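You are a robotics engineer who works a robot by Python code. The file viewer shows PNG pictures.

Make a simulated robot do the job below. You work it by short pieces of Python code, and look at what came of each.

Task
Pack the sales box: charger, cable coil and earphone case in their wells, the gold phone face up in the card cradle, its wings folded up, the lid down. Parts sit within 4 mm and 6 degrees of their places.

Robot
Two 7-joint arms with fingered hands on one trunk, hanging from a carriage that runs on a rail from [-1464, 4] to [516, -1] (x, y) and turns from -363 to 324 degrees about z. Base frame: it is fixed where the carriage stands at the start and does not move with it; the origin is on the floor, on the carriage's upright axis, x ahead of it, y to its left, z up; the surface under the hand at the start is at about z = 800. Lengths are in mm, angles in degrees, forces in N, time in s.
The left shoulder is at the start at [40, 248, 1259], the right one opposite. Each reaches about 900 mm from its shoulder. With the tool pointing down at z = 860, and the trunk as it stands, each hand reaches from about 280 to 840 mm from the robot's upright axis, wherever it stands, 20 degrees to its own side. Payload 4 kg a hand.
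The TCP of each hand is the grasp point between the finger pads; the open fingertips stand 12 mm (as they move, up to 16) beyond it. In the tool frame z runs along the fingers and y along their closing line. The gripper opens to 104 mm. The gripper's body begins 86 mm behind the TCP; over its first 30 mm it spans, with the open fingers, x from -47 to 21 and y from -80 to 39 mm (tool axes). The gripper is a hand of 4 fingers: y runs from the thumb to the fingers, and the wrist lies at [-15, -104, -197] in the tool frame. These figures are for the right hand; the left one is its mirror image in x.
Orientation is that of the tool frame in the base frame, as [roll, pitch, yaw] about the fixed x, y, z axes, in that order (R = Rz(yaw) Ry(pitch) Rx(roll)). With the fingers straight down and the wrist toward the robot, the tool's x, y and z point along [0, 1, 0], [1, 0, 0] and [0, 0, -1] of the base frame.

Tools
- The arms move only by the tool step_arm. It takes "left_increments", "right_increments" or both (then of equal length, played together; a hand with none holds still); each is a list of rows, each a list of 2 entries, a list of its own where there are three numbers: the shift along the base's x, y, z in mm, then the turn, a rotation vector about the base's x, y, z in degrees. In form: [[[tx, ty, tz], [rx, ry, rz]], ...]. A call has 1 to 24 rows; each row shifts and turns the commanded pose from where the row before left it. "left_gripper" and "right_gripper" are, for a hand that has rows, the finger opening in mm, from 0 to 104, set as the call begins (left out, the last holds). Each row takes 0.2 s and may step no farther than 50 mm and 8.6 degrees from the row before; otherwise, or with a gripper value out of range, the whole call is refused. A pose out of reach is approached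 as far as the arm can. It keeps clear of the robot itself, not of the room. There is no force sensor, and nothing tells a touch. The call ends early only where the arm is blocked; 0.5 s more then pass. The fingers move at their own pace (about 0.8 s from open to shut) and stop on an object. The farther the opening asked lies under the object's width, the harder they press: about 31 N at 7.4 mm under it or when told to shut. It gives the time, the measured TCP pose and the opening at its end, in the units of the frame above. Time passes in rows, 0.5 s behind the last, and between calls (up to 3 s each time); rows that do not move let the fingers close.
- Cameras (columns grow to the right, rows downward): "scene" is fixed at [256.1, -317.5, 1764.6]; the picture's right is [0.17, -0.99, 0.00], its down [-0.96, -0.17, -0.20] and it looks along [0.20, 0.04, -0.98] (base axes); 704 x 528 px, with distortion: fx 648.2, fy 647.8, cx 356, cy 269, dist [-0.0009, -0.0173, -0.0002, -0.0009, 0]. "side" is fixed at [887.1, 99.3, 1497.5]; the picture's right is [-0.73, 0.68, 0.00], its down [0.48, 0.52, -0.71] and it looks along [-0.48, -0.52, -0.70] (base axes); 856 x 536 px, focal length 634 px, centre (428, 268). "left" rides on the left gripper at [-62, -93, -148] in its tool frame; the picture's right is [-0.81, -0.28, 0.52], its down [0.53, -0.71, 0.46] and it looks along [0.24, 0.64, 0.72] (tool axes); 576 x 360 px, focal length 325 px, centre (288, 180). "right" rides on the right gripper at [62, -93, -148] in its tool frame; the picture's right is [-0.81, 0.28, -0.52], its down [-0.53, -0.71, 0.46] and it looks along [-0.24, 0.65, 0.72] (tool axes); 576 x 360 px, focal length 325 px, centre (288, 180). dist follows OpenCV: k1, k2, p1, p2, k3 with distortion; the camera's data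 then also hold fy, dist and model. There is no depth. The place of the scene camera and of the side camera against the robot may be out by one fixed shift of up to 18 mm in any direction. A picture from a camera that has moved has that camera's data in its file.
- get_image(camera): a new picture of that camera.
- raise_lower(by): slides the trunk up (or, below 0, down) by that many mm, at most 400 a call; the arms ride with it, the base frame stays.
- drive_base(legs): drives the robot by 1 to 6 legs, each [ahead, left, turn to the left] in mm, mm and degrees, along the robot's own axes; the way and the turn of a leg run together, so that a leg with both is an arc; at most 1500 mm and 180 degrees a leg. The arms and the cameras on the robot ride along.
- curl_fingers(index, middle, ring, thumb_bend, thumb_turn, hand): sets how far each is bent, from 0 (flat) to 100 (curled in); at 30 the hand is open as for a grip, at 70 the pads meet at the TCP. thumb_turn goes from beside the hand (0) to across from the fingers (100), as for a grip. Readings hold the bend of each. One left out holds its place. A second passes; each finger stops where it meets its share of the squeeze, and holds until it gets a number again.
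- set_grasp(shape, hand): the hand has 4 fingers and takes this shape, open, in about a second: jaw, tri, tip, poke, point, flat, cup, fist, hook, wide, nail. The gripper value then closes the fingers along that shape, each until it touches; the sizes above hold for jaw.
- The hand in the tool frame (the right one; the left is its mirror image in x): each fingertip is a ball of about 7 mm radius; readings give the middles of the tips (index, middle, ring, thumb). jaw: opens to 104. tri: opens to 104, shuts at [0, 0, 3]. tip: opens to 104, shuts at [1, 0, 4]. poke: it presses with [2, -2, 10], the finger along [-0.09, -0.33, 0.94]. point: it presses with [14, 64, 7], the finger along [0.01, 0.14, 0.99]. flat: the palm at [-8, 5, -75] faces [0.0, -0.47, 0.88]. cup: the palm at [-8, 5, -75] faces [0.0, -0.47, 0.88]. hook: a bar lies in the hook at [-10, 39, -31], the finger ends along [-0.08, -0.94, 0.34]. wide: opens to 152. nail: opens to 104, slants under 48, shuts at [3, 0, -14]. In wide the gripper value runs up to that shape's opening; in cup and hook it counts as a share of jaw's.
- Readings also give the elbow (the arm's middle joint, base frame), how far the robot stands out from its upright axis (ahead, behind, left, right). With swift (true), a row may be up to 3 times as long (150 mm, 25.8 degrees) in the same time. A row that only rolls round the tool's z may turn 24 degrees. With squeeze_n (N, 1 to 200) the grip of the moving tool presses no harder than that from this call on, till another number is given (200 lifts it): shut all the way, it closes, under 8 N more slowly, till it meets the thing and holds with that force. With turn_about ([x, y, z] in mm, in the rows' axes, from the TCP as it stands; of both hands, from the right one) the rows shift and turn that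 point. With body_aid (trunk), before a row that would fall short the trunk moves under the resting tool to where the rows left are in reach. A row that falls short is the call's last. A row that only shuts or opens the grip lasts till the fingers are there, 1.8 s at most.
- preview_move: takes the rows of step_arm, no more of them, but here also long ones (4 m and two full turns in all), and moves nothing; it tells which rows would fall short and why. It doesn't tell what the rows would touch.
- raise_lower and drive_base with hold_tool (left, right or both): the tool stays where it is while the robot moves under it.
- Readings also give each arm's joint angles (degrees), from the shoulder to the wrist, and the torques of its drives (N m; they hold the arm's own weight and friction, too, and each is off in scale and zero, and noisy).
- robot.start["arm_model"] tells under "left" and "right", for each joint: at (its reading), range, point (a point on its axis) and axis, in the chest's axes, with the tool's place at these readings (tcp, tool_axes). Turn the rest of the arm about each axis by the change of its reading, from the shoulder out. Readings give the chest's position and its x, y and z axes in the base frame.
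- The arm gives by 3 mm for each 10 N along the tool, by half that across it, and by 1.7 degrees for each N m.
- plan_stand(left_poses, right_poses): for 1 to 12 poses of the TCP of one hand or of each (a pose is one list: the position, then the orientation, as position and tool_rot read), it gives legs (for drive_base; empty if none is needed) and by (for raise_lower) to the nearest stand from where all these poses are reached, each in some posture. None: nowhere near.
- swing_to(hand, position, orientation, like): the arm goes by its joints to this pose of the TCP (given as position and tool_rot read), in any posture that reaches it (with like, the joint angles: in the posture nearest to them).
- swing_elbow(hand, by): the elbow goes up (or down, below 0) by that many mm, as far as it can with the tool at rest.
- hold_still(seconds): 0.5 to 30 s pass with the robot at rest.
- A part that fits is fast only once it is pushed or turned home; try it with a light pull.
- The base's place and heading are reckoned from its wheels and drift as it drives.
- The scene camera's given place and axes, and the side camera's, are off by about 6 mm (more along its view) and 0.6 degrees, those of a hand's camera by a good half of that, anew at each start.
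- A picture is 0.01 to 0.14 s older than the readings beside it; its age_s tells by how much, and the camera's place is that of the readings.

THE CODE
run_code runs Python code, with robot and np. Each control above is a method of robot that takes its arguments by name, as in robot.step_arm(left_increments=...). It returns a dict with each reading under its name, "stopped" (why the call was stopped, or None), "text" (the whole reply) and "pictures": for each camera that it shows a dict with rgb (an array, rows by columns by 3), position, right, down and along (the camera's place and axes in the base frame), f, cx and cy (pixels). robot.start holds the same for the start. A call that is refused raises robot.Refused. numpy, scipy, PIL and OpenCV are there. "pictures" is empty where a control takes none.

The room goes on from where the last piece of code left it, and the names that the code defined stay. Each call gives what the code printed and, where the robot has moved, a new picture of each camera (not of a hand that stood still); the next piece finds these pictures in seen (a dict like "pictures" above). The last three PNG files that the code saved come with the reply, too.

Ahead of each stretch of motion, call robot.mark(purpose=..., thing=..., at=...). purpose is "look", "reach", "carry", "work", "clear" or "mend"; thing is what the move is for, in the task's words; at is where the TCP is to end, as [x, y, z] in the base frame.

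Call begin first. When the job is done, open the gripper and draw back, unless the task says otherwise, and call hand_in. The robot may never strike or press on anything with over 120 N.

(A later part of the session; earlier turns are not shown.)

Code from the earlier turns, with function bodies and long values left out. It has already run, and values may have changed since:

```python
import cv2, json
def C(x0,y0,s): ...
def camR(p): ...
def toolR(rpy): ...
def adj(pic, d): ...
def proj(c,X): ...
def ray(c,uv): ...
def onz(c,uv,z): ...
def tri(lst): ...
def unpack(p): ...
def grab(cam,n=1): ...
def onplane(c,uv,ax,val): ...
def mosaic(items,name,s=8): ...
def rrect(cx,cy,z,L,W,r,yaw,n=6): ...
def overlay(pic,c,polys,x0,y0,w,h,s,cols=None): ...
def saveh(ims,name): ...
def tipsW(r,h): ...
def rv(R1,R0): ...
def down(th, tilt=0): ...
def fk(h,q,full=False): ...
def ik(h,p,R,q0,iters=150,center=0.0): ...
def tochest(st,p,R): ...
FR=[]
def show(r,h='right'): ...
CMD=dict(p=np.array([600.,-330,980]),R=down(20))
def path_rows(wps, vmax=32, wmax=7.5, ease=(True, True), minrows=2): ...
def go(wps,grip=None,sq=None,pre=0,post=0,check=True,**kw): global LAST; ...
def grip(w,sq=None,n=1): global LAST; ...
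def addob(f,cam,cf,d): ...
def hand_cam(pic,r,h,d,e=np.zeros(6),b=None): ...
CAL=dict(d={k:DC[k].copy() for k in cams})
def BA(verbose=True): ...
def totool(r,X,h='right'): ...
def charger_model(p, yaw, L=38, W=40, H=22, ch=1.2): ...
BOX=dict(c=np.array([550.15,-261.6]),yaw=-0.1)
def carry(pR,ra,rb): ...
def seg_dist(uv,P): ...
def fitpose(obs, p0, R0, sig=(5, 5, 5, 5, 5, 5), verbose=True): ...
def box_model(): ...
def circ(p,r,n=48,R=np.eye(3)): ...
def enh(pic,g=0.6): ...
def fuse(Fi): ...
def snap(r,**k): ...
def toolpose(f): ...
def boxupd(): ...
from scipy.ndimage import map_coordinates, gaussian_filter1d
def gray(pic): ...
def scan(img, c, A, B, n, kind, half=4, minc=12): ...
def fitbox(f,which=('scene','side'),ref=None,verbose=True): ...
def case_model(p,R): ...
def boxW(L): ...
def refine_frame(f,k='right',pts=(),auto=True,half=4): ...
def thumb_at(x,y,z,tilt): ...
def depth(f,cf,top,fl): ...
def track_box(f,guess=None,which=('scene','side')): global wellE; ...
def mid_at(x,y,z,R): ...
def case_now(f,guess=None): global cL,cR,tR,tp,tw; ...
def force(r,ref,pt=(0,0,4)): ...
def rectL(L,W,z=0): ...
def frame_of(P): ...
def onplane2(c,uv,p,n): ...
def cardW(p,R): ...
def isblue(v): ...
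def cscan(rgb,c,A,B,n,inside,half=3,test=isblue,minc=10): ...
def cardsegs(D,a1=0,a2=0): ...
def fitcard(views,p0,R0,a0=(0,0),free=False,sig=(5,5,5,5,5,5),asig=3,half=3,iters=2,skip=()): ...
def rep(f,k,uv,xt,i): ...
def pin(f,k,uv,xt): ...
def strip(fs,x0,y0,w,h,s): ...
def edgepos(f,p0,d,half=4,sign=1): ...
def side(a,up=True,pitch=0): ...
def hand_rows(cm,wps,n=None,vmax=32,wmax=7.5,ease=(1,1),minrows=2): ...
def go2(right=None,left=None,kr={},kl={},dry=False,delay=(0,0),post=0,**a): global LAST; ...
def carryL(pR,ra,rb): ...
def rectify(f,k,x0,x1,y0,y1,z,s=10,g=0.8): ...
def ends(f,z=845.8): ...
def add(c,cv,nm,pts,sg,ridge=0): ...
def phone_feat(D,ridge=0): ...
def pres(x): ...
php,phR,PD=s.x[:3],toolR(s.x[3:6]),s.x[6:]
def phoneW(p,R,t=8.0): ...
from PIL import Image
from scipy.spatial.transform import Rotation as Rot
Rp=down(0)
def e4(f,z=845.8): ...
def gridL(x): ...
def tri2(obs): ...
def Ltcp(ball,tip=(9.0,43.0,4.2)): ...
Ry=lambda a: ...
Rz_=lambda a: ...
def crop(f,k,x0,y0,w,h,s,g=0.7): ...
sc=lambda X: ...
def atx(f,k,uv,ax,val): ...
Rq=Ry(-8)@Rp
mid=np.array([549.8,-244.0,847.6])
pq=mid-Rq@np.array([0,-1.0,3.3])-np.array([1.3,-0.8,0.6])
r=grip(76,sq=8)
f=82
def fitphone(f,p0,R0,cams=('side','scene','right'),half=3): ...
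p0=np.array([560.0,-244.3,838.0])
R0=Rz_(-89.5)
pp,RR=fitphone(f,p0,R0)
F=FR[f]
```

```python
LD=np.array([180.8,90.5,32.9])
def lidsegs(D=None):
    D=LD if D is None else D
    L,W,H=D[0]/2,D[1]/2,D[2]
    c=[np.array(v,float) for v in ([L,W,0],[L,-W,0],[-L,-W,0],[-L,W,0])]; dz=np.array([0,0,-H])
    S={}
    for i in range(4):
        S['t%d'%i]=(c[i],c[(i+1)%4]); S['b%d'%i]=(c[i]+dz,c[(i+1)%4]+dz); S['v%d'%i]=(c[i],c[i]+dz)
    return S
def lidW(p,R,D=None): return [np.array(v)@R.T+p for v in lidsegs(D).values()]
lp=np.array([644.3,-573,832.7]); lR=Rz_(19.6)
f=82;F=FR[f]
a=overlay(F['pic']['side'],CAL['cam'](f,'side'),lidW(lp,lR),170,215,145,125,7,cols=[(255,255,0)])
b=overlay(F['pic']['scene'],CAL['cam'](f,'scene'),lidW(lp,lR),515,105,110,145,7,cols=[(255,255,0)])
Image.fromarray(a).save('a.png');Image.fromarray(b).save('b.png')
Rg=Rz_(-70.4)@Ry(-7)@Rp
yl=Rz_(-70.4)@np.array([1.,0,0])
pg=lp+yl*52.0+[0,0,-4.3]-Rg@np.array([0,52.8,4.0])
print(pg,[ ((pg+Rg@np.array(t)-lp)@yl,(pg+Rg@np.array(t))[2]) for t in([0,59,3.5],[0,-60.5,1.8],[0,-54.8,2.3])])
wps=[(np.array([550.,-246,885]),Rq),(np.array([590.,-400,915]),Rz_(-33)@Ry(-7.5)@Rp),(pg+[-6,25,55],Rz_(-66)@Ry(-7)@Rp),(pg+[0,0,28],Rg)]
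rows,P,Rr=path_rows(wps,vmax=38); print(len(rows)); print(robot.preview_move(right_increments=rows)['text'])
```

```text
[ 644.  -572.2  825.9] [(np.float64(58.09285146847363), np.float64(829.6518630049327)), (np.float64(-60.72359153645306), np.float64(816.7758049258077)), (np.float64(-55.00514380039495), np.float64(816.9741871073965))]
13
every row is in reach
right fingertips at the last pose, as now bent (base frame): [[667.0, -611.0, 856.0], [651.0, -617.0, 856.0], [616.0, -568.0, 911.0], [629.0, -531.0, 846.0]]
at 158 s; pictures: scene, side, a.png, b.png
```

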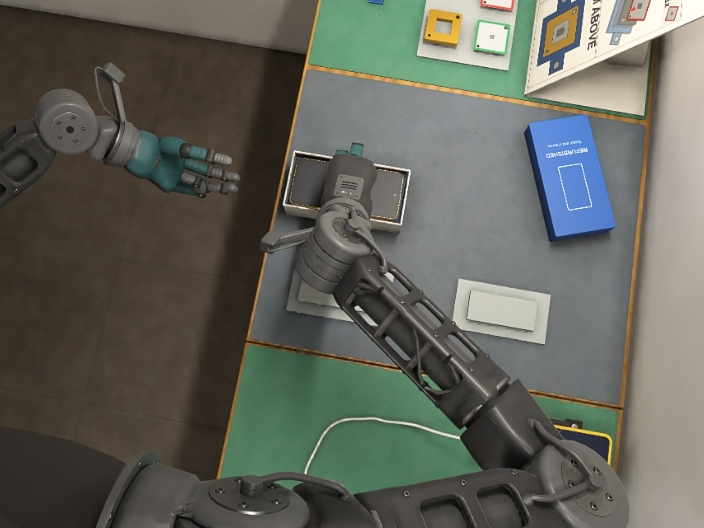

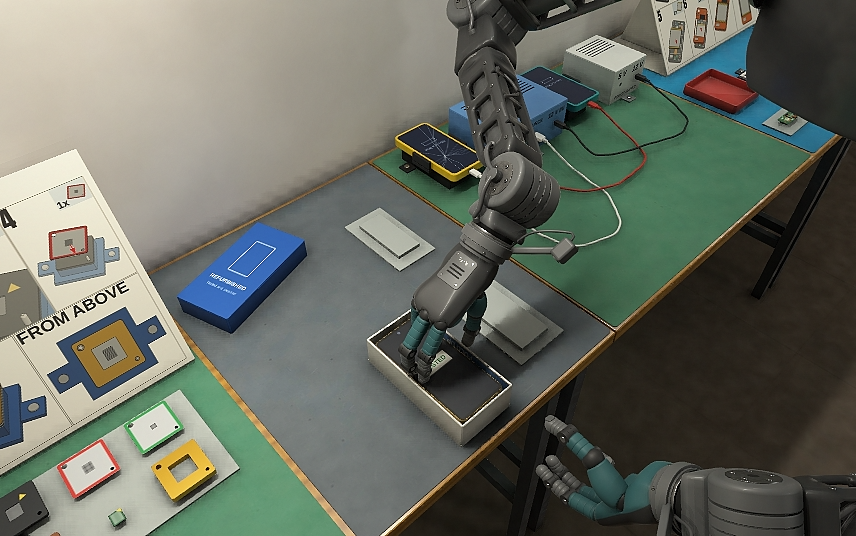

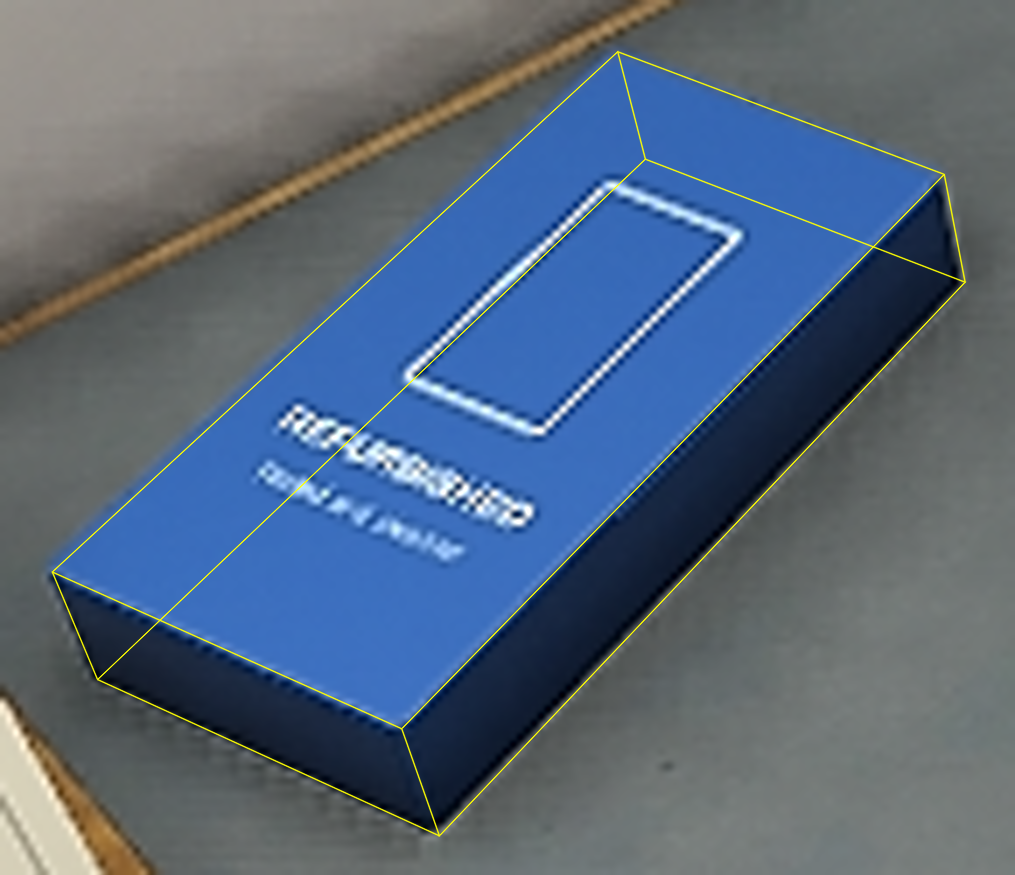

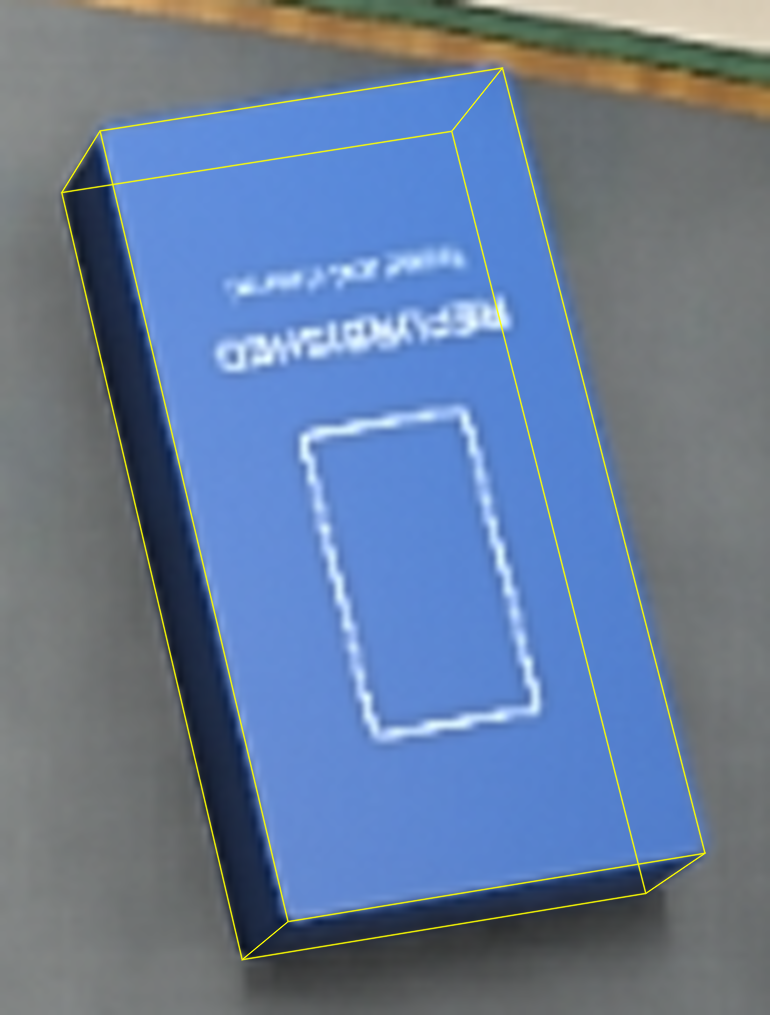

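```python
pg=lp+yl*52.0+[0,0,-6.0]-Rg@np.array([0,52.8,4.0])
wps=[(np.array([549.5,-245,885]),Rq),(np.array([590.,-400,912]),Rz_(-33)@Ry(-7.5)@Rp),(pg+[-5,20,55],Rz_(-66)@Ry(-7)@Rp),(pg+[0,0,30],Rg)]
robot.mark(purpose='reach',thing='lid',at=pg.round(1).tolist())
r=go(wps,grip=104,sq=20,vmax=36)
F=snap(r); f=len(FR)-1
T=tipsW(r,'right'); print(T, (T-lp)@yl)
Image.fromarray(overlay(F['pic']['right'],CAL['cam'](f,'right'),lidW(lp,lR),0,0,576,360,2,cols=[(255,255,0)])).save('a.png')
saveh([crop(f,'side',360,295,170,160,5,0.8)],'b.png')
saveh([crop(f,'scene',275,140,145,100,7,0.8)],'c.png')
```

```text
rows 13 cmd [ 644.  -572.2  854.2] err [ 1.2 -0.7  0.2] [-0.09, -0.03, 0.1]
t 161.4 stopped None pos [645.2, -572.9, 854.4] rot [172.9, 0.0, 19.7] open 98.5 bend [30.0, 30.0, 95.0, 34.0, 98.0]
  tips [[9.6, 59.3, 3.3], [-9.2, 58.7, 4.0], [-25.1, -7.4, -55.0], [0.2, -59.0, 2.4]] q [27.4, 56.0, -35.7, 82.6, 16.3, -80.2, 89.6] elb [243.7, -504.0, 1093.8] chest [90.8, -0.5, 1256.7] [87.9, 0.6, -0.2]
  tq [13.9, 11.37, 7.31, 3.53, -0.75, -0.01, 0.08]
frame 83
[[ 674.2 -625.4  858.5]
 [ 656.3 -631.3  857.7]
 [ 616.8 -568.   908.1]
 [ 625.8 -518.   844.7]] [ 59.4  59.  -13.9 -58. ]
at 161 s; pictures: scene, right, side, a.png, b.png, c.png
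```

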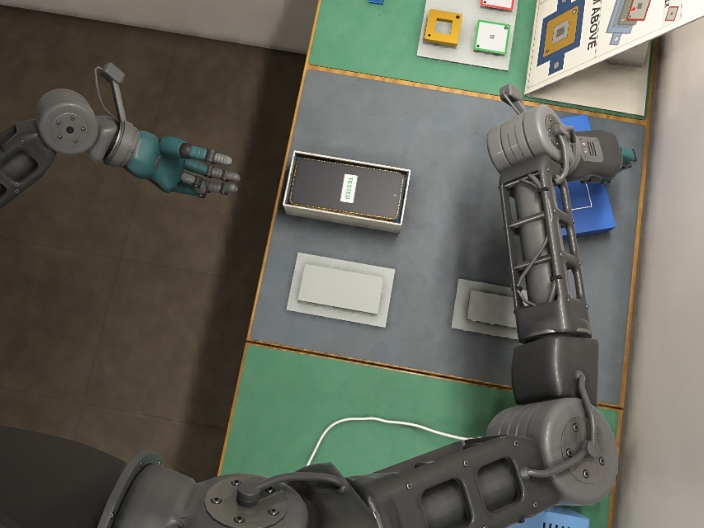

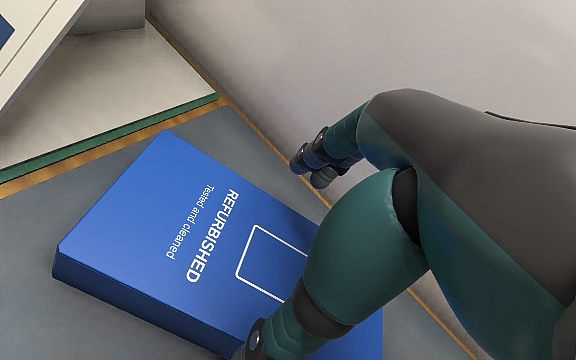

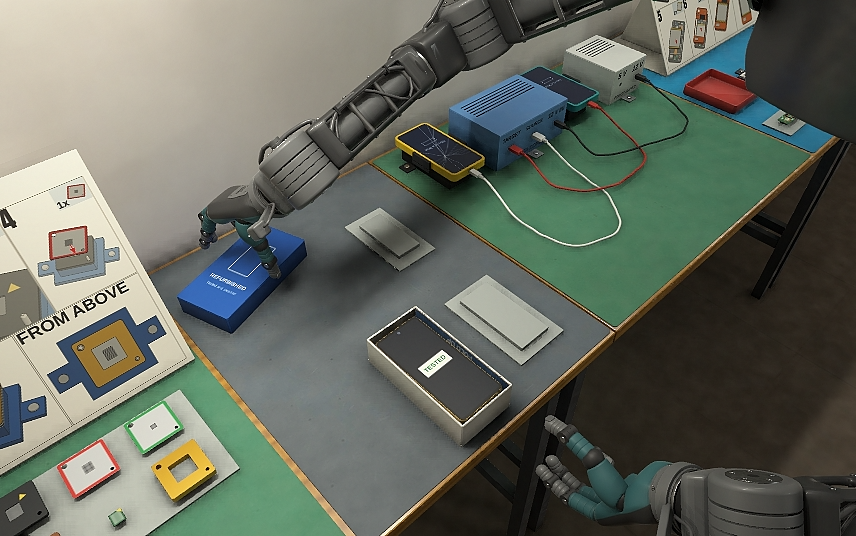

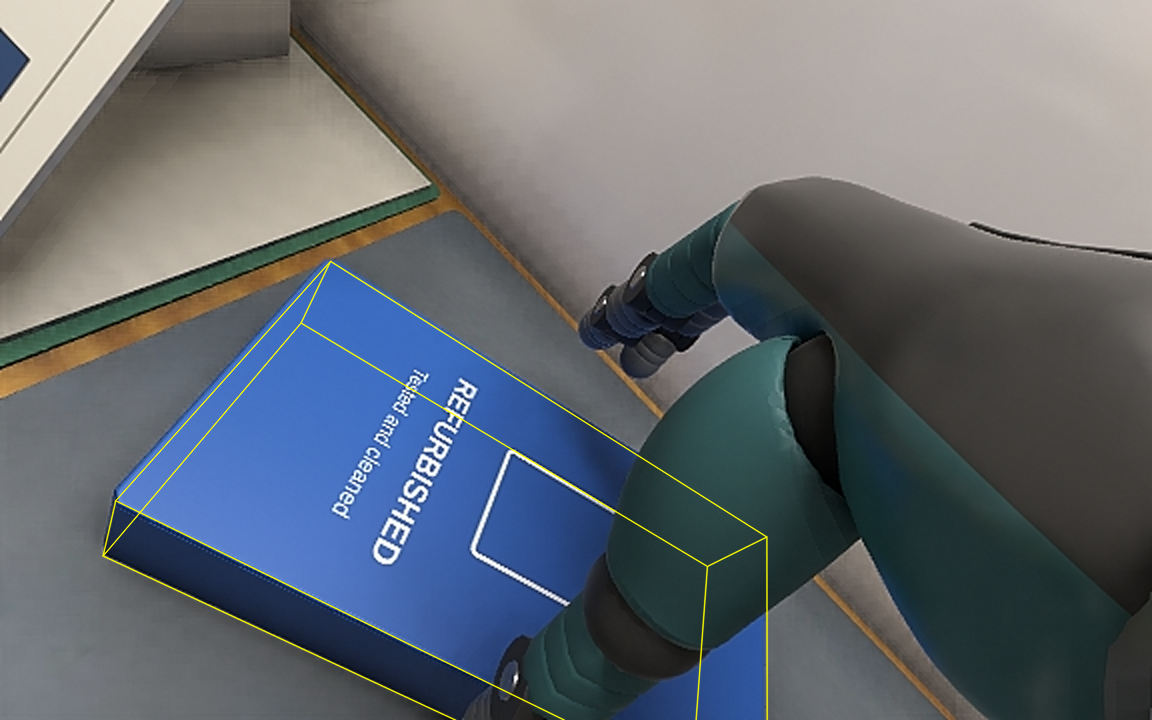

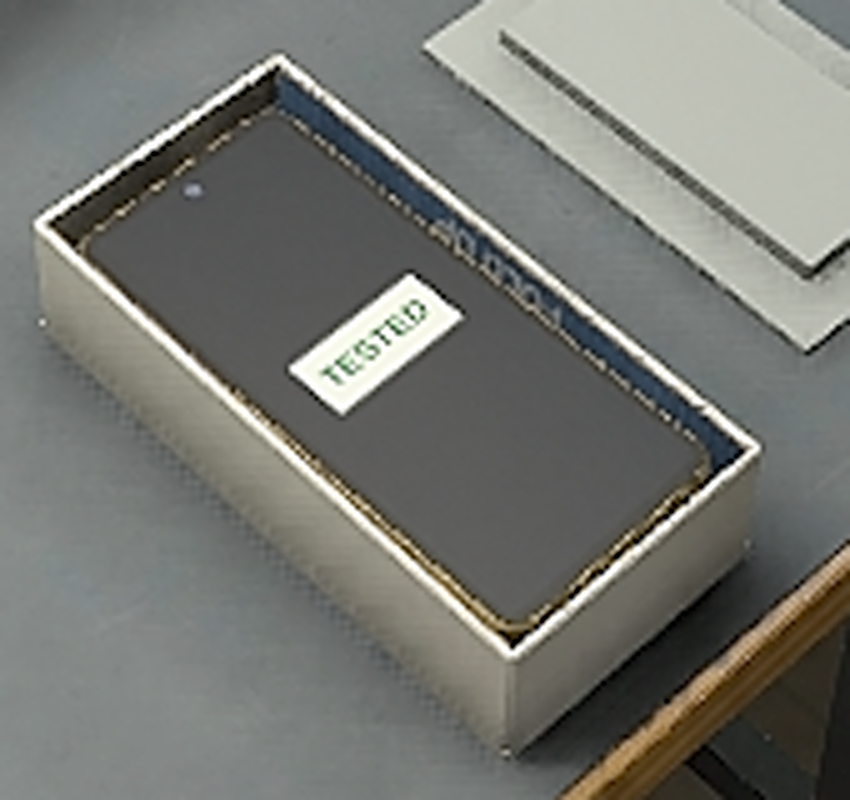

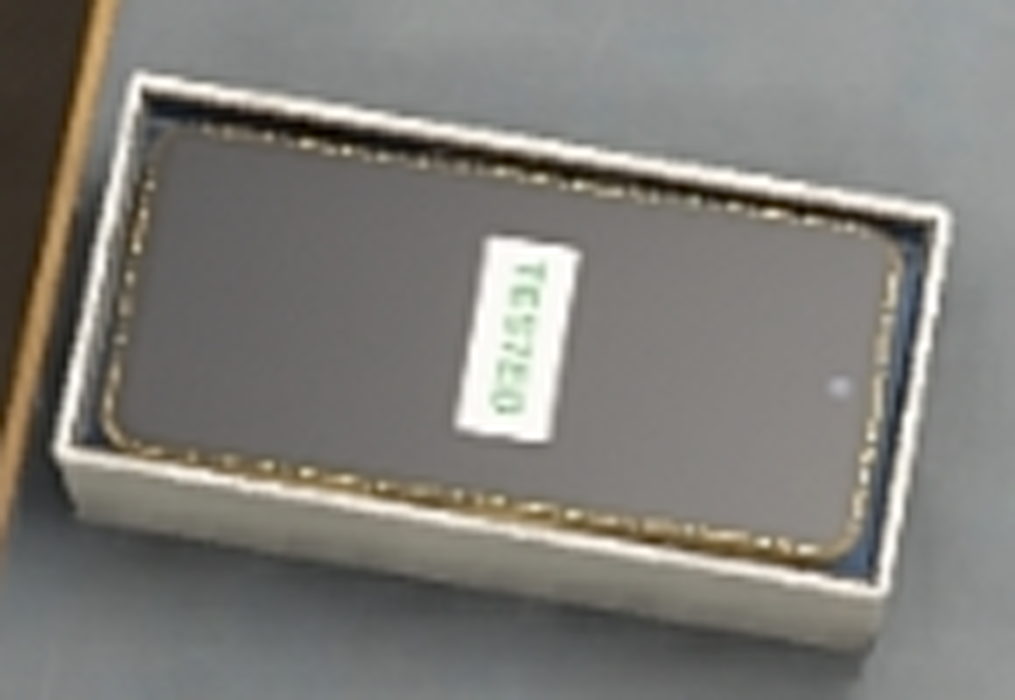

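```python
track_box(83); print(BOX)
pp,RR=fitphone(83,np.array([561.5,-244.3,839.0]),Rz_(-88.8),cams=('side','scene'))
p71,R71=fitphone(71,np.array([551.6,-245.6,855.5]),Rz_(-89.2),cams=('side','scene'))
p71b,_=fitphone(71,np.array([551.6,-245.6,855.5]),Rz_(-89.2))
# label corners by triangulation, frame 83
for a,b in [((412,272),(458,429)),((463,314),(458,429))]: pass
S=[(412,272),(463,314),(343,415),(289,368)]; Cc=[(549,443),(456,429),(487,235),(581,251)]
for a,b in zip(S,Cc): print(tri2([(83,'side',(360+a[0]/5,295+a[1]/5)),(83,'scene',(275+b[0]/7,140+b[1]/7))]))
saveh([rectify(83,'side',510,612,-340,-150,845.2,6),],'a.png')
```

```text
pose [560.29, -245.3, 845.19] [-0.0, -0.0, 0.04] sd [0.04, 0.05, 0.01, 0.01, 0.01, 0.05] rms 0.41
{'c': array([ 560.4, -245.3]), 'yaw': 0.06792820441143708, 'z': np.float64(845.192699648401)}
pose [561.12, -244.72, 838.92] [-0.14, -0.22, -88.58] sd [0.09, 0.09, 0.16, 0.15, 0.27, 0.13] rms 1.0
pose [551.59, -245.52, 855.66] [-1.06, -1.17, -89.19] sd [0.16, 0.09, 0.22, 0.17, 0.41, 0.16] rms 0.82
pose [551.65, -245.48, 855.83] [0.12, -1.13, -89.09] sd [0.11, 0.06, 0.13, 0.11, 0.26, 0.14] rms 0.88
(array([ 539.5, -258. ,  839.9]), np.float64(0.20501286142038566))
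(array([ 539.3, -238.6,  840.4]), np.float64(0.24650538483948026))
(array([ 582.7, -237.1,  840.1]), np.float64(0.0025386253168449002))
(array([ 582.8, -257.2,  839.6]), np.float64(0.1315896078467631))
at 161 s; pictures: a.png
```

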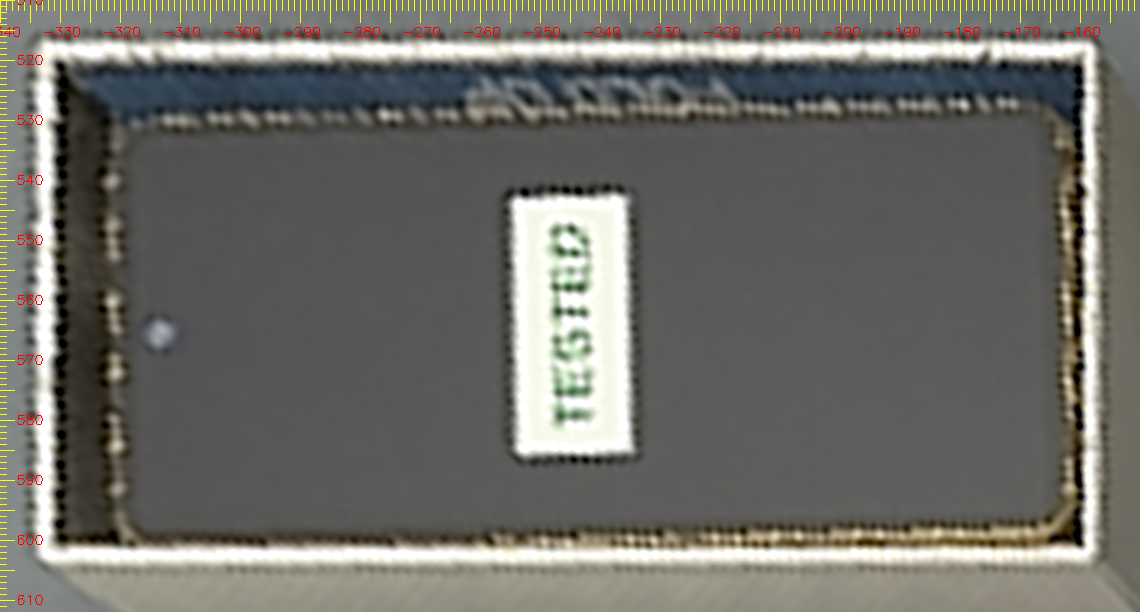

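```python
def rectV(f,k,x,y0,y1,z0,z1,sy=6,sz=16,g=0.6):
    c=CAL['cam'](f,k); Z,Y=np.meshgrid(np.arange(z1,z0,-1/sz),np.arange(y0,y1,1/sy),indexing='ij')
    uv=proj(c,np.c_[np.full(Y.size,x),Y.ravel(),Z.ravel()]).reshape(Y.shape+(2,)).astype(np.float32)-0.5
    im=cv2.remap(FR[f]['pic'][k]['rgb'],uv[...,0],uv[...,1],cv2.INTER_CUBIC); im=np.ascontiguousarray((255*(im/255.)**g).astype(np.uint8))
    for z in range(int(z0)+1,int(z1)):
        cv2.line(im,(0,int((z1-z)*sz)),(6 if z%5 else 14,int((z1-z)*sz)),(255,255,0),1)
        if z%5==0: cv2.putText(im,str(z),(16,int((z1-z)*sz)+4),cv2.FONT_HERSHEY_SIMPLEX,0.45,(255,0,0),1)
    for y in range(int(y0),int(y1),10): cv2.putText(im,str(y),(int((y-y0)*sy)-18,12),cv2.FONT_HERSHEY_SIMPLEX,0.4,(255,0,0),1)
    cv2.putText(im,f'{k} {f}',(60,30),cv2.FONT_HERSHEY_SIMPLEX,0.5,(0,255,0),1)
    return im
Image.fromarray(np.vstack([rectV(83,'side',519.9,-340,-150,826,853),rectV(83,'left',519.9,-340,-150,826,853)])).save('a.png')
Image.fromarray(np.vstack([rectV(82,'right',600.9,-340,-150,826,853),rectV(83,'scene',600.9,-340,-150,820,853)])).save('b.png')
def blob(f,k,X,rad=3):
    c=CAL['cam'](f,k); u=proj(c,[X])[0]; g=FR[f]['pic'][k]['rgb'][...,2].astype(float)
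    for it in range(4):
        x0,y0=int(u[0]),int(u[1]); yy,xx=np.mgrid[y0-rad:y0+rad+1,x0-rad:x0+rad+1]; w=g[yy,xx]; w=np.clip(w-np.median(w)-6,0,None)
        u=np.array([((xx+.5)*w).sum(),((yy+.5)*w).sum()])/w.sum()
    return u
for f,X in((75,[553.5,-318,857]),(76,[553.5,-318,857]),(77,[553.5,-318,857]),(82,[563,-317,839.5]),(83,[563,-317,839.5])):
    print(f,tri2([(f,k,blob(f,k,np.array(X,float))) for k in('side','scene')]))
for f in (72,74,75): fitphone(f,np.array([552.0,-245.5,855.5]),Rz_(-89.2))
```

```text
75 (array([ 552.5, -319.7,  861.1]), np.float64(2.3437599770845736))
76 (array([ 553.4, -320. ,  859.7]), np.float64(2.7895029608390587))
77 (array([ 552.6, -319.3,  861.2]), np.float64(2.4386293381601263))
82 (array([ 562.7, -316.7,  839.8]), np.float64(0.1059981604934137))
83 (array([ 562.7, -316.7,  839.8]), np.float64(0.09913849087519111))
pose [551.15, -245.84, 854.7] [0.33, -1.23, -88.95] sd [0.1, 0.07, 0.13, 0.12, 0.28, 0.13] rms 1.08
pose [552.04, -245.43, 854.17] [0.38, -0.97, -89.32] sd [0.09, 0.06, 0.13, 0.11, 0.27, 0.12] rms 0.82
pose [551.87, -244.98, 854.68] [0.65, -0.76, -89.3] sd [0.08, 0.07, 0.12, 0.11, 0.25, 0.11] rms 0.68
at 161 s; pictures: a.png, b.png
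```

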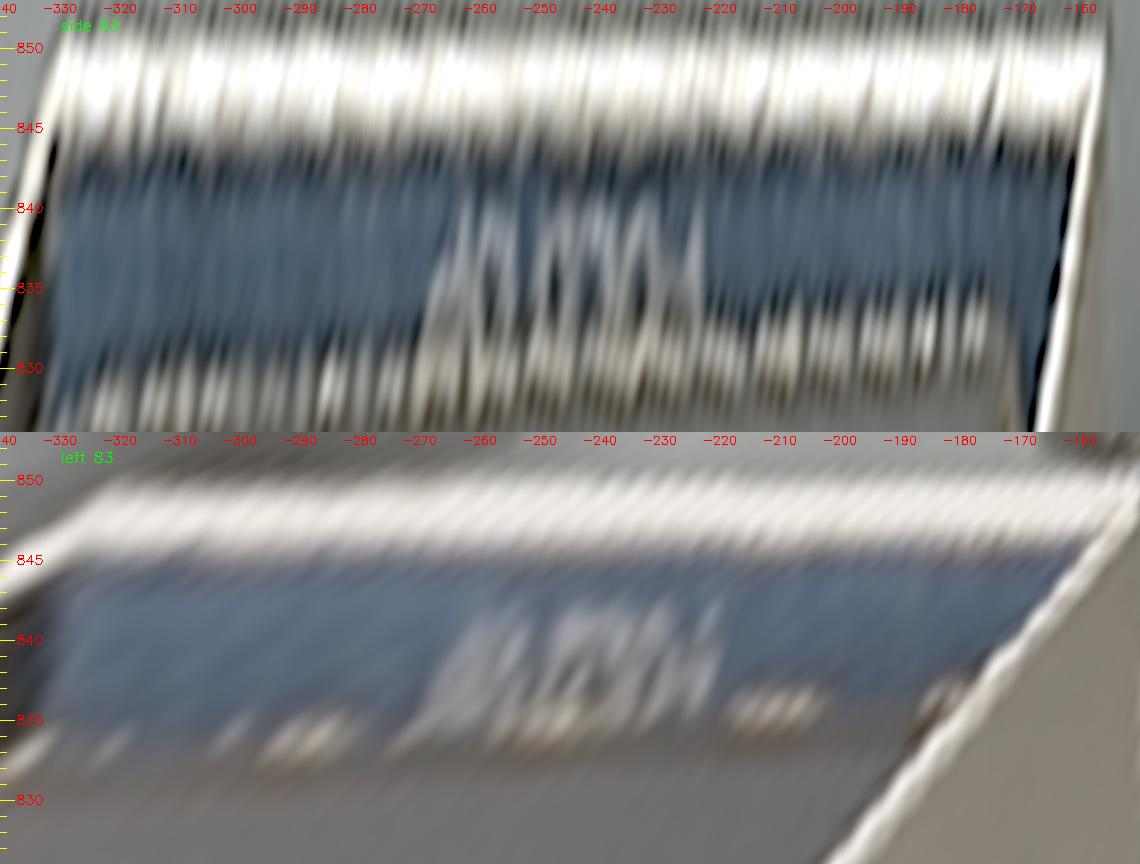

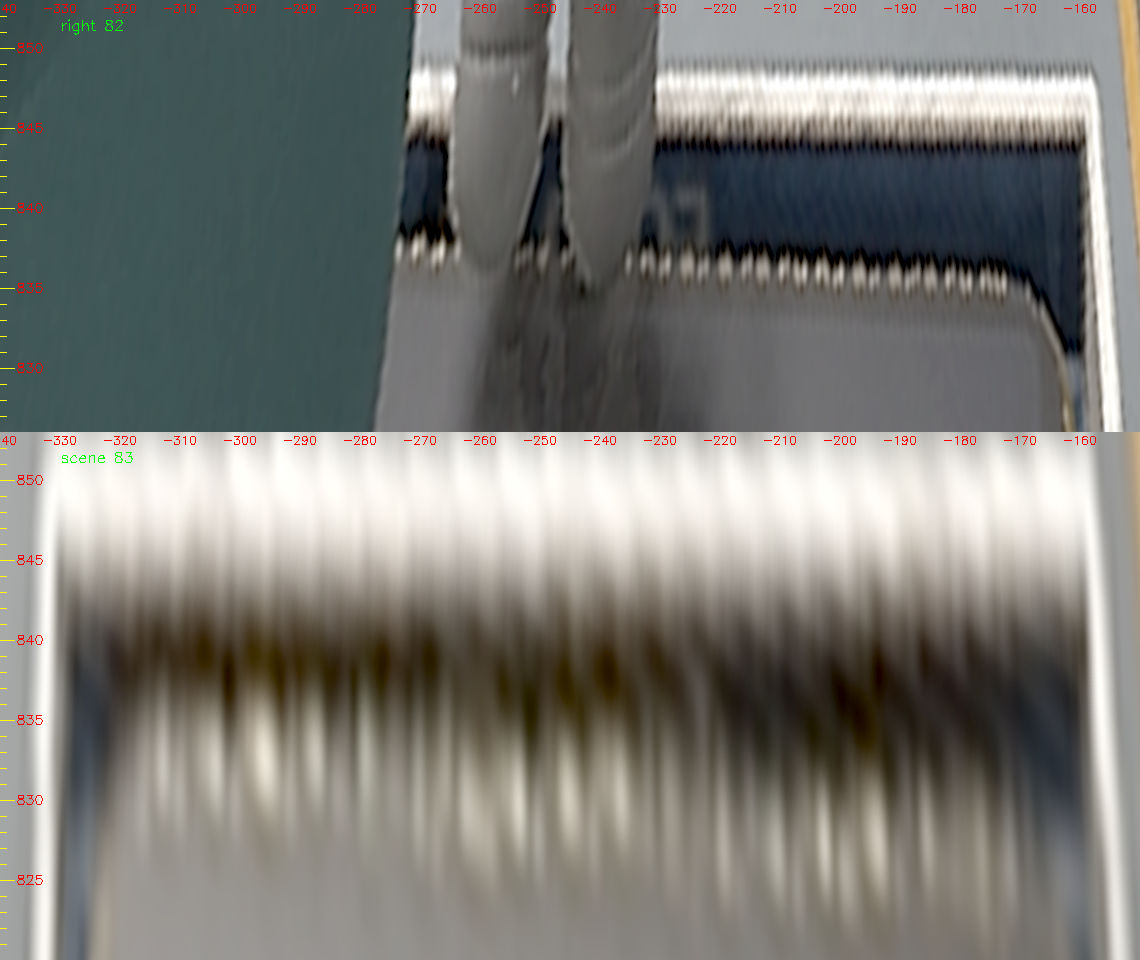

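```python
pg2=pg-yl*3.2-np.array([0.9,-0.2,0.3])
r=go([(pg2+[0,0,18],Rg),(pg2,Rg)],vmax=14)
T=tipsW(r,'right'); print(T, (T-lp)@yl)
r=grip(0,sq=20)
T=tipsW(r,'right'); print(T, (T-lp)@yl)
F=snap(r); f=len(FR)-1
Image.fromarray(overlay(F['pic']['right'],CAL['cam'](f,'right'),lidW(lp,lR),0,0,576,360,2,cols=[(255,255,0)])).save('a.png')
Image.fromarray(overlay(F['pic']['side'],CAL['cam'](f,'side'),lidW(lp,lR),170,195,145,145,7,cols=[(255,255,0)])).save('b.png')
```

```text
rows 4 cmd [ 642.  -568.9  823.9] err [ 1.1 -0.5  0.5] [-0.22, 0.03, 0.1]
t 162.7 stopped None pos [643.1, -569.4, 824.4] rot [172.8, 0.1, 19.7] open 98.9 bend [29.0, 30.0, 95.0, 34.0, 98.0]
  tips [[9.6, 59.3, 3.3], [-9.2, 58.7, 4.0], [-25.1, -7.4, -55.0], [0.2, -59.0, 2.4]] q [26.3, 53.6, -36.7, 79.6, 14.0, -77.7, 91.2] elb [244.2, -496.9, 1084.0] chest [90.9, -0.6, 1256.7] [87.9, 0.5, -0.2]
  tq [13.02, 11.3, 6.79, 3.95, -0.63, 0.1, 0.02]
[[ 672.1 -621.9  828.5]
 [ 654.2 -627.8  827.8]
 [ 614.8 -564.4  878.1]
 [ 623.6 -514.5  814.6]] [ 55.4  55.  -18.  -62. ]
t 164.0 stopped None pos [643.0, -569.2, 824.7] rot [173.0, 0.0, 19.7] open 90.2 bend [33.0, 34.0, 99.0, 43.0, 98.0]
  tips [[8.1, 56.0, 3.6], [-8.7, 54.4, 3.6], [-25.3, -7.0, -60.8], [0.2, -48.5, 3.0]] q [26.3, 53.7, -36.6, 79.6, 14.2, -77.6, 91.0] elb [244.2, -496.9, 1084.0] chest [90.9, -0.4, 1256.7] [87.9, 0.5, -0.2]
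  tq [13.68, 11.12, 6.87, 3.22, -0.79, 0.01, 0.01]
  err [ 1.  -0.3  0.8]
[[ 669.5 -619.2  828. ]
 [ 653.2 -623.4  827.8]
 [ 614.3 -564.2  884.2]
 [ 627.1 -524.2  815.8]] [ 52.   50.4 -18.3 -51.8]
frame 84
at 164 s; pictures: scene, right, side, a.png, b.png
```

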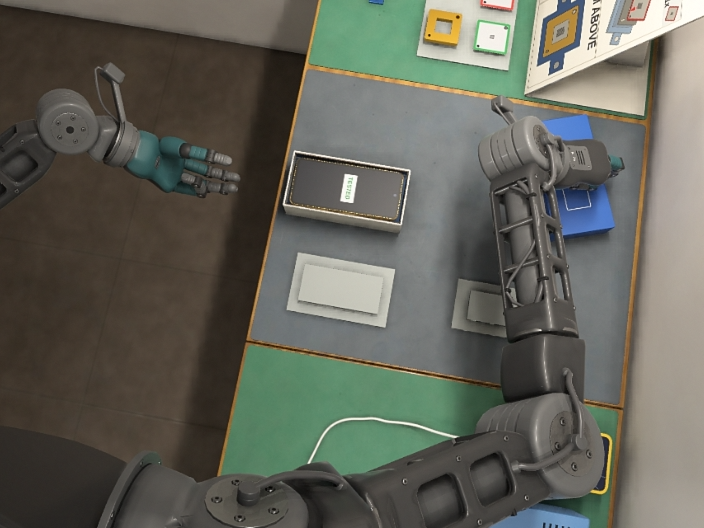

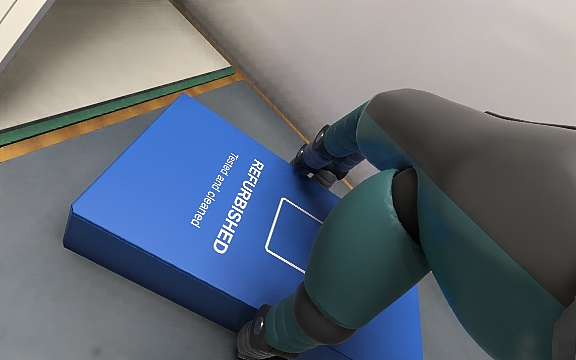

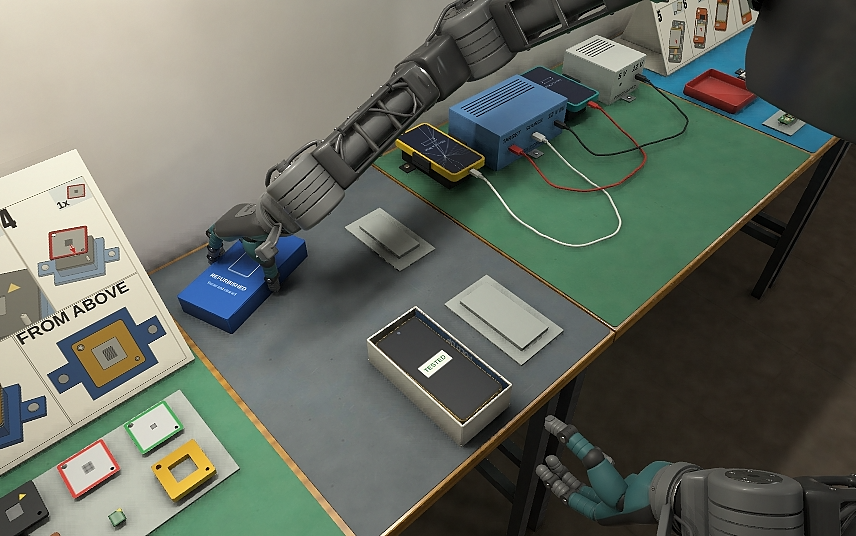

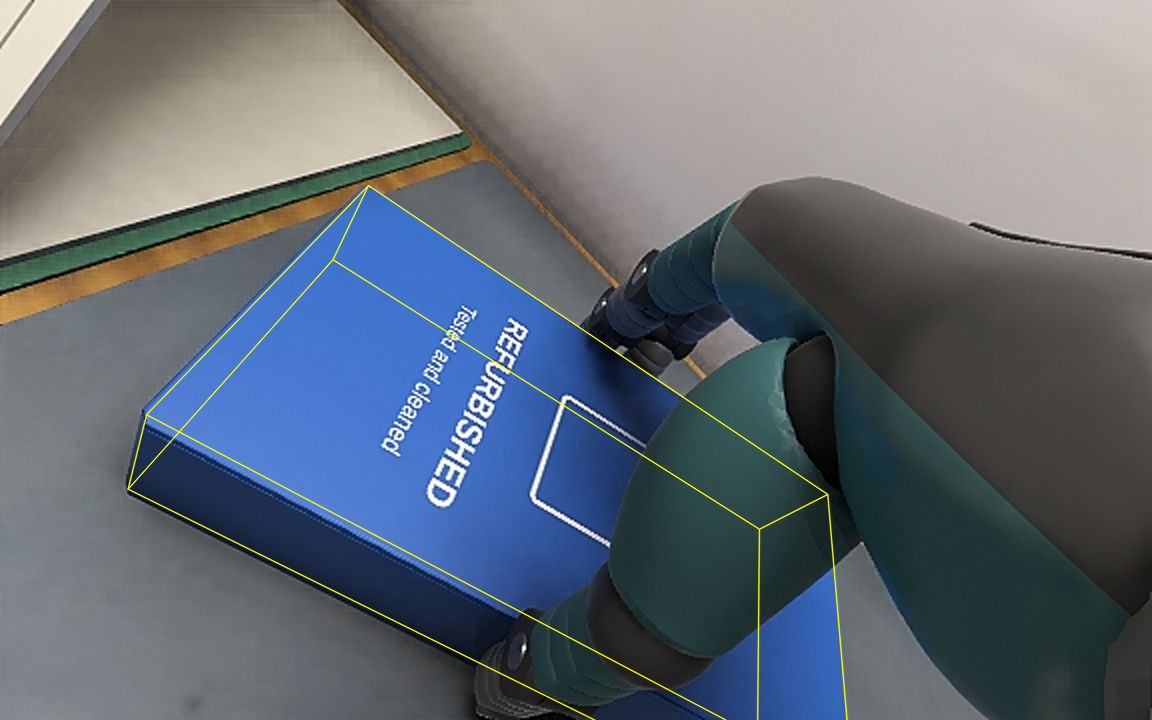

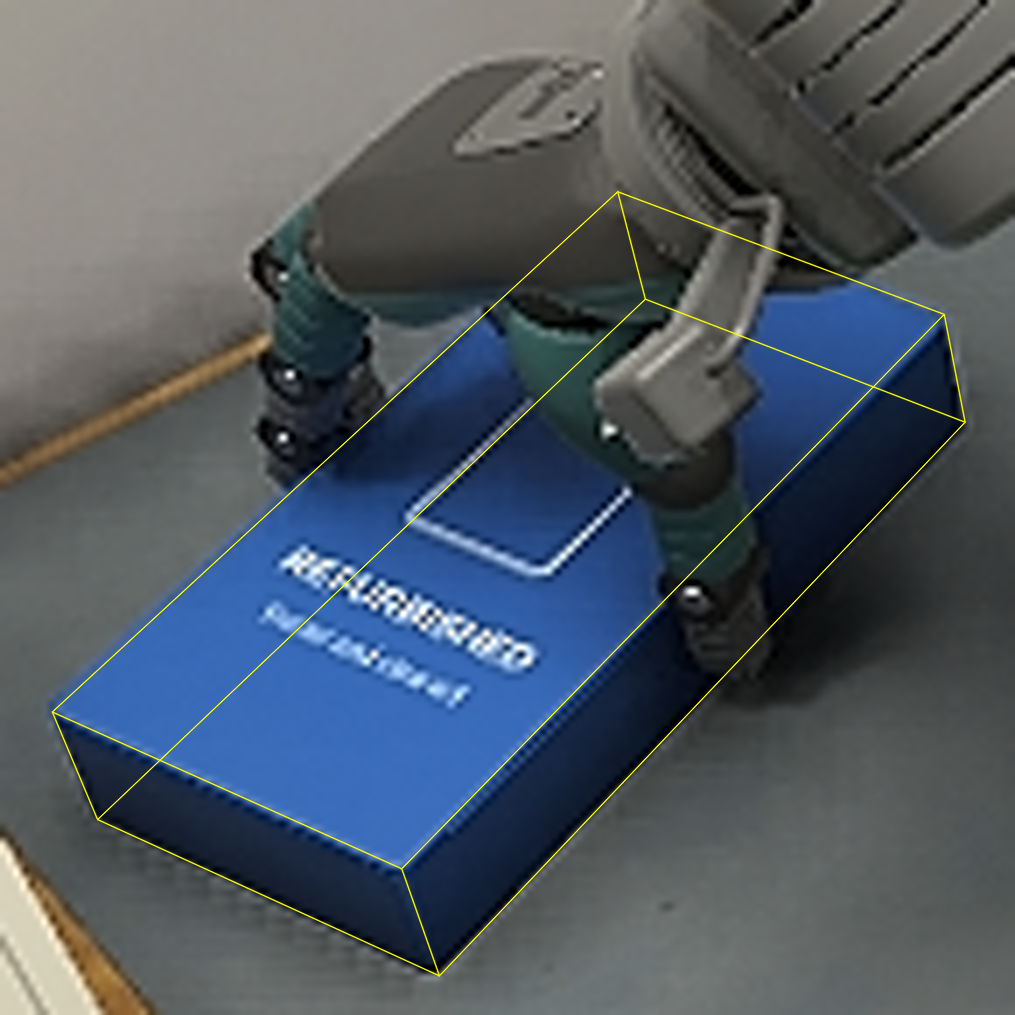

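```python
Rx_=lambda a: Rot.from_euler('x',a,degrees=True).as_matrix()
def lidobs(f,k,p,R,half,D=None,n=22):
    c=CAL['cam'](f,k); I=FR[f]['pic'][k]['rgb'].astype(float); S=lidsegs(D); o=R.T@(np.array(c['pos'])-p)
    D=LD if D is None else D
    vis=[o[1]*0+o[0]>D[0]/2, o[1]<-D[1]/2, o[0]<-D[0]/2, o[1]>D[1]/2]   # side faces 0..3 (between corner i and i+1)
    out=[]
    for nm,(A,B) in S.items():
        i=int(nm[1])
        if nm[0]=='b' and not vis[i]: continue
        if nm[0]=='v' and (vis[i]==vis[i-1]): continue
        inner=nm[0]=='t' and vis[i]
        if inner: continue
        Aw,Bw=R@A+p,R@B+p; Aw,Bw=Aw*.95+Bw*.05,Aw*.05+Bw*.95; ctr=proj(c,[p-R@[0,0,16]])[0]
        for t in np.linspace(0,1,n if nm[0]!='v' else 6):
            X=Aw+(Bw-Aw)*t; u=proj(c,[X,X+(Bw-Aw)*1e-3]); d=u[1]-u[0]; d/=np.linalg.norm(d); nn=np.array([-d[1],d[0]]); u=u[0]
            if nn@(ctr-u)>0: nn=-nn
            s=np.arange(-half-4,half+4.01,0.1); pts=u+s[:,None]*nn
            if pts.min()<3 or pts[:,0].max()>I.shape[1]-3 or pts[:,1].max()>I.shape[0]-3: continue
            pr=np.stack([np.mean([map_coordinates(I[...,q],[pts[:,1]+j*d[1]-.5,pts[:,0]+j*d[0]-.5],order=1) for j in(-1.5,-.5,.5,1.5)],0) for q in range(3)],1)
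            g=gaussian_filter1d(pr[:,0],6,order=1)*20
            m=np.abs(s)<=half; j=np.where(m)[0][g[m].argmax()]
            bl=lambda v: v[2]>1.55*v[0]+4 and v[2]>1.25*v[1]
            if g[j]>8 and abs(s[j])<half-.15 and bl(pr[max(j-30,0)]) and not bl(pr[min(j+30,len(s)-1)]): out.append((c,np.array([A,B]),u+s[j]*nn,1.0 if k in('right','left') else .5,k,nm))
    return out
def fitlid(f,p0,R0,cams=('side','scene','right'),half=4,sig=(4,4,4,3,3,3),iters=3,D=None):
    import collections
    p,R=p0,R0
    for it in range(iters):
        ob=sum([lidobs(f,k,p,R,(half if it==0 else 2.5)*(2 if k in('right','left') else 1),D) for k in cams],[])
        p,R=fitpose([o[:4] for o in ob],p0,R0,sig=sig,verbose=it==iters-1)
    d=collections.defaultdict(list)
    for o in ob: d[o[4],o[5]].append(seg_dist(o[2],proj(o[0],o[1]@R.T+p)))
    print('  ',[(k[0],k[1],len(v),round(float(np.median(v)),1)) for k,v in d.items()])
    return p,R
fitlid(82,lp,lR,cams=('side','scene'))
lp84,lR84=fitlid(84,lp,lR)
def inhand(p,R):  # lid pose relative to the commanded tool pose
    return CMD['R'].T@(p-CMD['p']), CMD['R'].T@R
def toolfor(p,R,IH): 
    Rt=R@IH[1].T; return p-Rt@IH[0],Rt
IH=inhand(lp84,lR84); print(IH[0])
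Rlid=Rx_(-2.5)@Ry(5)@Rz_(90.07)
hov=toolfor(np.array([565.0,-241.5,894.5]),Rlid,IH); print(hov[0],Rot.from_matrix(hov[1]).as_euler('xyz',degrees=True))
wps=[(CMD['p']+[0,2,35],CMD['R']),toolfor(np.array([625.,-500,905]),Rz_(35),IH),toolfor(np.array([580.,-320,918]),Rx_(-1)@Ry(3)@Rz_(78),IH),toolfor(np.array([566.0,-247,906]),Rlid,IH),hov]
rows,P,Rr=path_rows(wps,vmax=32); print(len(rows)); print(robot.preview_move(right_increments=rows)['text'])
```

```text
pose [644.84, -573.08, 833.61] [-0.97, -0.02, 19.38] sd [0.13, 0.19, 0.21, 0.31, 0.19, 0.14] rms 1.28
   [('side', 'b0', 22, -0.3), ('side', 't1', 21, 0.0), ('side', 'v1', 6, -0.1), ('side', 't2', 22, -0.1), ('side', 'b3', 22, -0.2), ('side', 'v3', 6, 0.2), ('scene', 't0', 19, -1.0), ('scene', 'v0', 6, -0.1), ('scene', 't1', 22, -0.9), ('scene', 'b2', 22, -0.9), ('scene', 'v2', 6, -0.4), ('scene', 'b3', 22, -0.6)]
pose [644.65, -572.01, 833.56] [-0.54, -0.07, 19.71] sd [0.1, 0.16, 0.14, 0.29, 0.14, 0.14] rms 1.44
   [('side', 'b0', 22, -0.2), ('side', 't1', 16, -0.4), ('side', 'v1', 6, -0.0), ('side', 't2', 6, -0.1), ('side', 'b3', 18, -0.1), ('side', 'v3', 6, 0.0), ('scene', 't0', 15, -1.1), ('scene', 't1', 13, -1.2), ('scene', 'b2', 17, -1.0), ('scene', 'v2', 6, -0.4), ('scene', 'b3', 1, 1.6), ('right', 't0', 20, -0.3), ('right', 'v0', 6, -0.7), ('right', 't1', 11, 0.7), ('right', 't2', 11, -0.1), ('right', 'b3', 11, -2.2)]
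[ 1.4  4.9 -9.1]
[ 560.3 -243.3  885.4] [178.5   2.6  90. ]
14
every row is in reach
right fingertips at the last pose, as now bent (base frame): [[617.0, -236.0, 883.0], [615.0, -253.0, 884.0], [552.0, -266.0, 948.0], [513.0, -244.0, 882.0]]
at 164 s; pictures: scene, side
```

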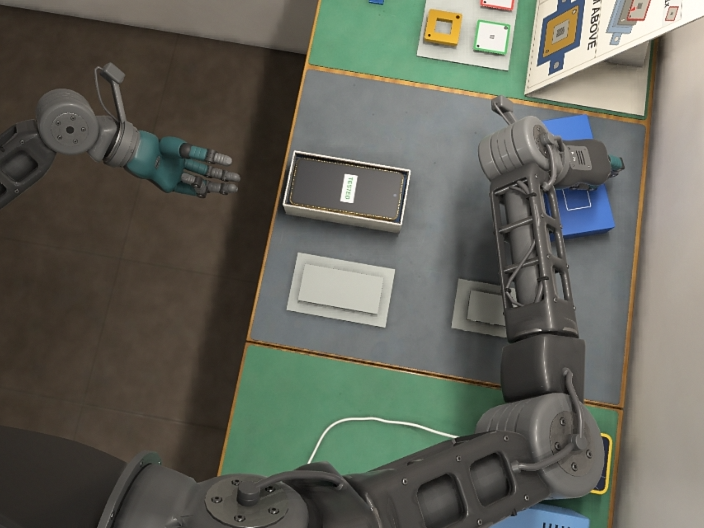

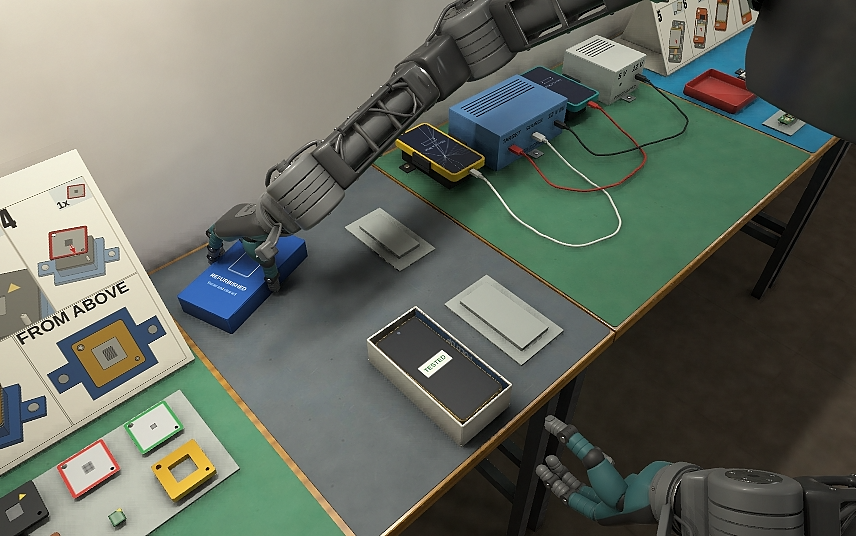

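```python
robot.mark(purpose='carry',thing='lid',at=[554.0,-247.0,838.0])
r=go(wps,vmax=32)
F=snap(r); f=len(FR)-1
print(tipsW(r,'right'))
pe=CMD['p']+CMD['R']@IH[0]; Re=CMD['R']@IH[1]
lp85,lR85=fitlid(f,pe,Re,half=5)
def lidpics(f,p,R,ov=True):
    F=FR[f]; W=lidW(p,R) if ov else []
    Image.fromarray(overlay(F['pic']['side'],CAL['cam'](f,'side'),W,350,280,175,175,6,cols=[(255,255,0)])).save('a.png')
    Image.fromarray(overlay(F['pic']['right'],CAL['cam'](f,'right'),W,30,70,420,290,3,cols=[(255,255,0)])).save('b.png')
    Image.fromarray(overlay(F['pic']['left'],CAL['cam'](f,'left'),W,290,185,200,175,5,cols=[(255,255,0)])).save('c.png')
lidpics(f,lp85,lR85)
```

```text
rows 14 cmd [ 560.3 -243.3  885.4] err [ 1.2 -1.2 -0.4] [0.07, -0.23, -0.06]
t 167.3 stopped None pos [561.5, -244.5, 885.0] rot [178.3, 2.5, 89.9] open 91.0 bend [32.0, 34.0, 100.0, 43.0, 99.0]
  tips [[9.4, 56.1, 4.2], [-8.7, 54.4, 3.6], [-24.4, -5.1, -64.9], [-0.3, -47.8, 3.4]] q [22.2, 59.5, -47.1, 125.0, 21.4, -69.8, 58.4] elb [217.3, -517.2, 1097.0] chest [90.5, 0.8, 1260.1] [87.9, 0.6, -0.2]
  tq [10.62, 7.56, 7.4, 4.59, -0.54, 0.46, 0.04]
frame 85
[[ 617.7 -235.3  882.1]
 [ 616.  -253.4  883.4]
 [ 554.4 -266.   950.7]
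 [ 513.8 -244.9  880.2]]
pose [564.86, -243.47, 892.97] [4.76, 5.55, 89.47] sd [0.2, 0.11, 0.15, 0.16, 0.41, 0.11] rms 1.74
   [('side', 'b0', 22, -0.8), ('side', 'v0', 6, 0.1), ('side', 'b1', 14, -0.1), ('side', 't2', 15, -0.6), ('side', 'v2', 6, 0.2), ('side', 't3', 9, -1.0), ('scene', 't0', 19, 0.3), ('scene', 'v0', 2, -0.4), ('scene', 't1', 13, -0.1), ('scene', 'b2', 22, -0.6), ('scene', 'v2', 6, -0.8), ('scene', 'b3', 1, 0.9), ('right', 't0', 20, -0.4), ('right', 'v0', 3, -2.5), ('right', 't1', 13, -0.4), ('right', 't2', 12, 0.7), ('right', 'b3', 6, -3.9)]
at 167 s; pictures: scene, right, side, a.png, b.png, c.png
```

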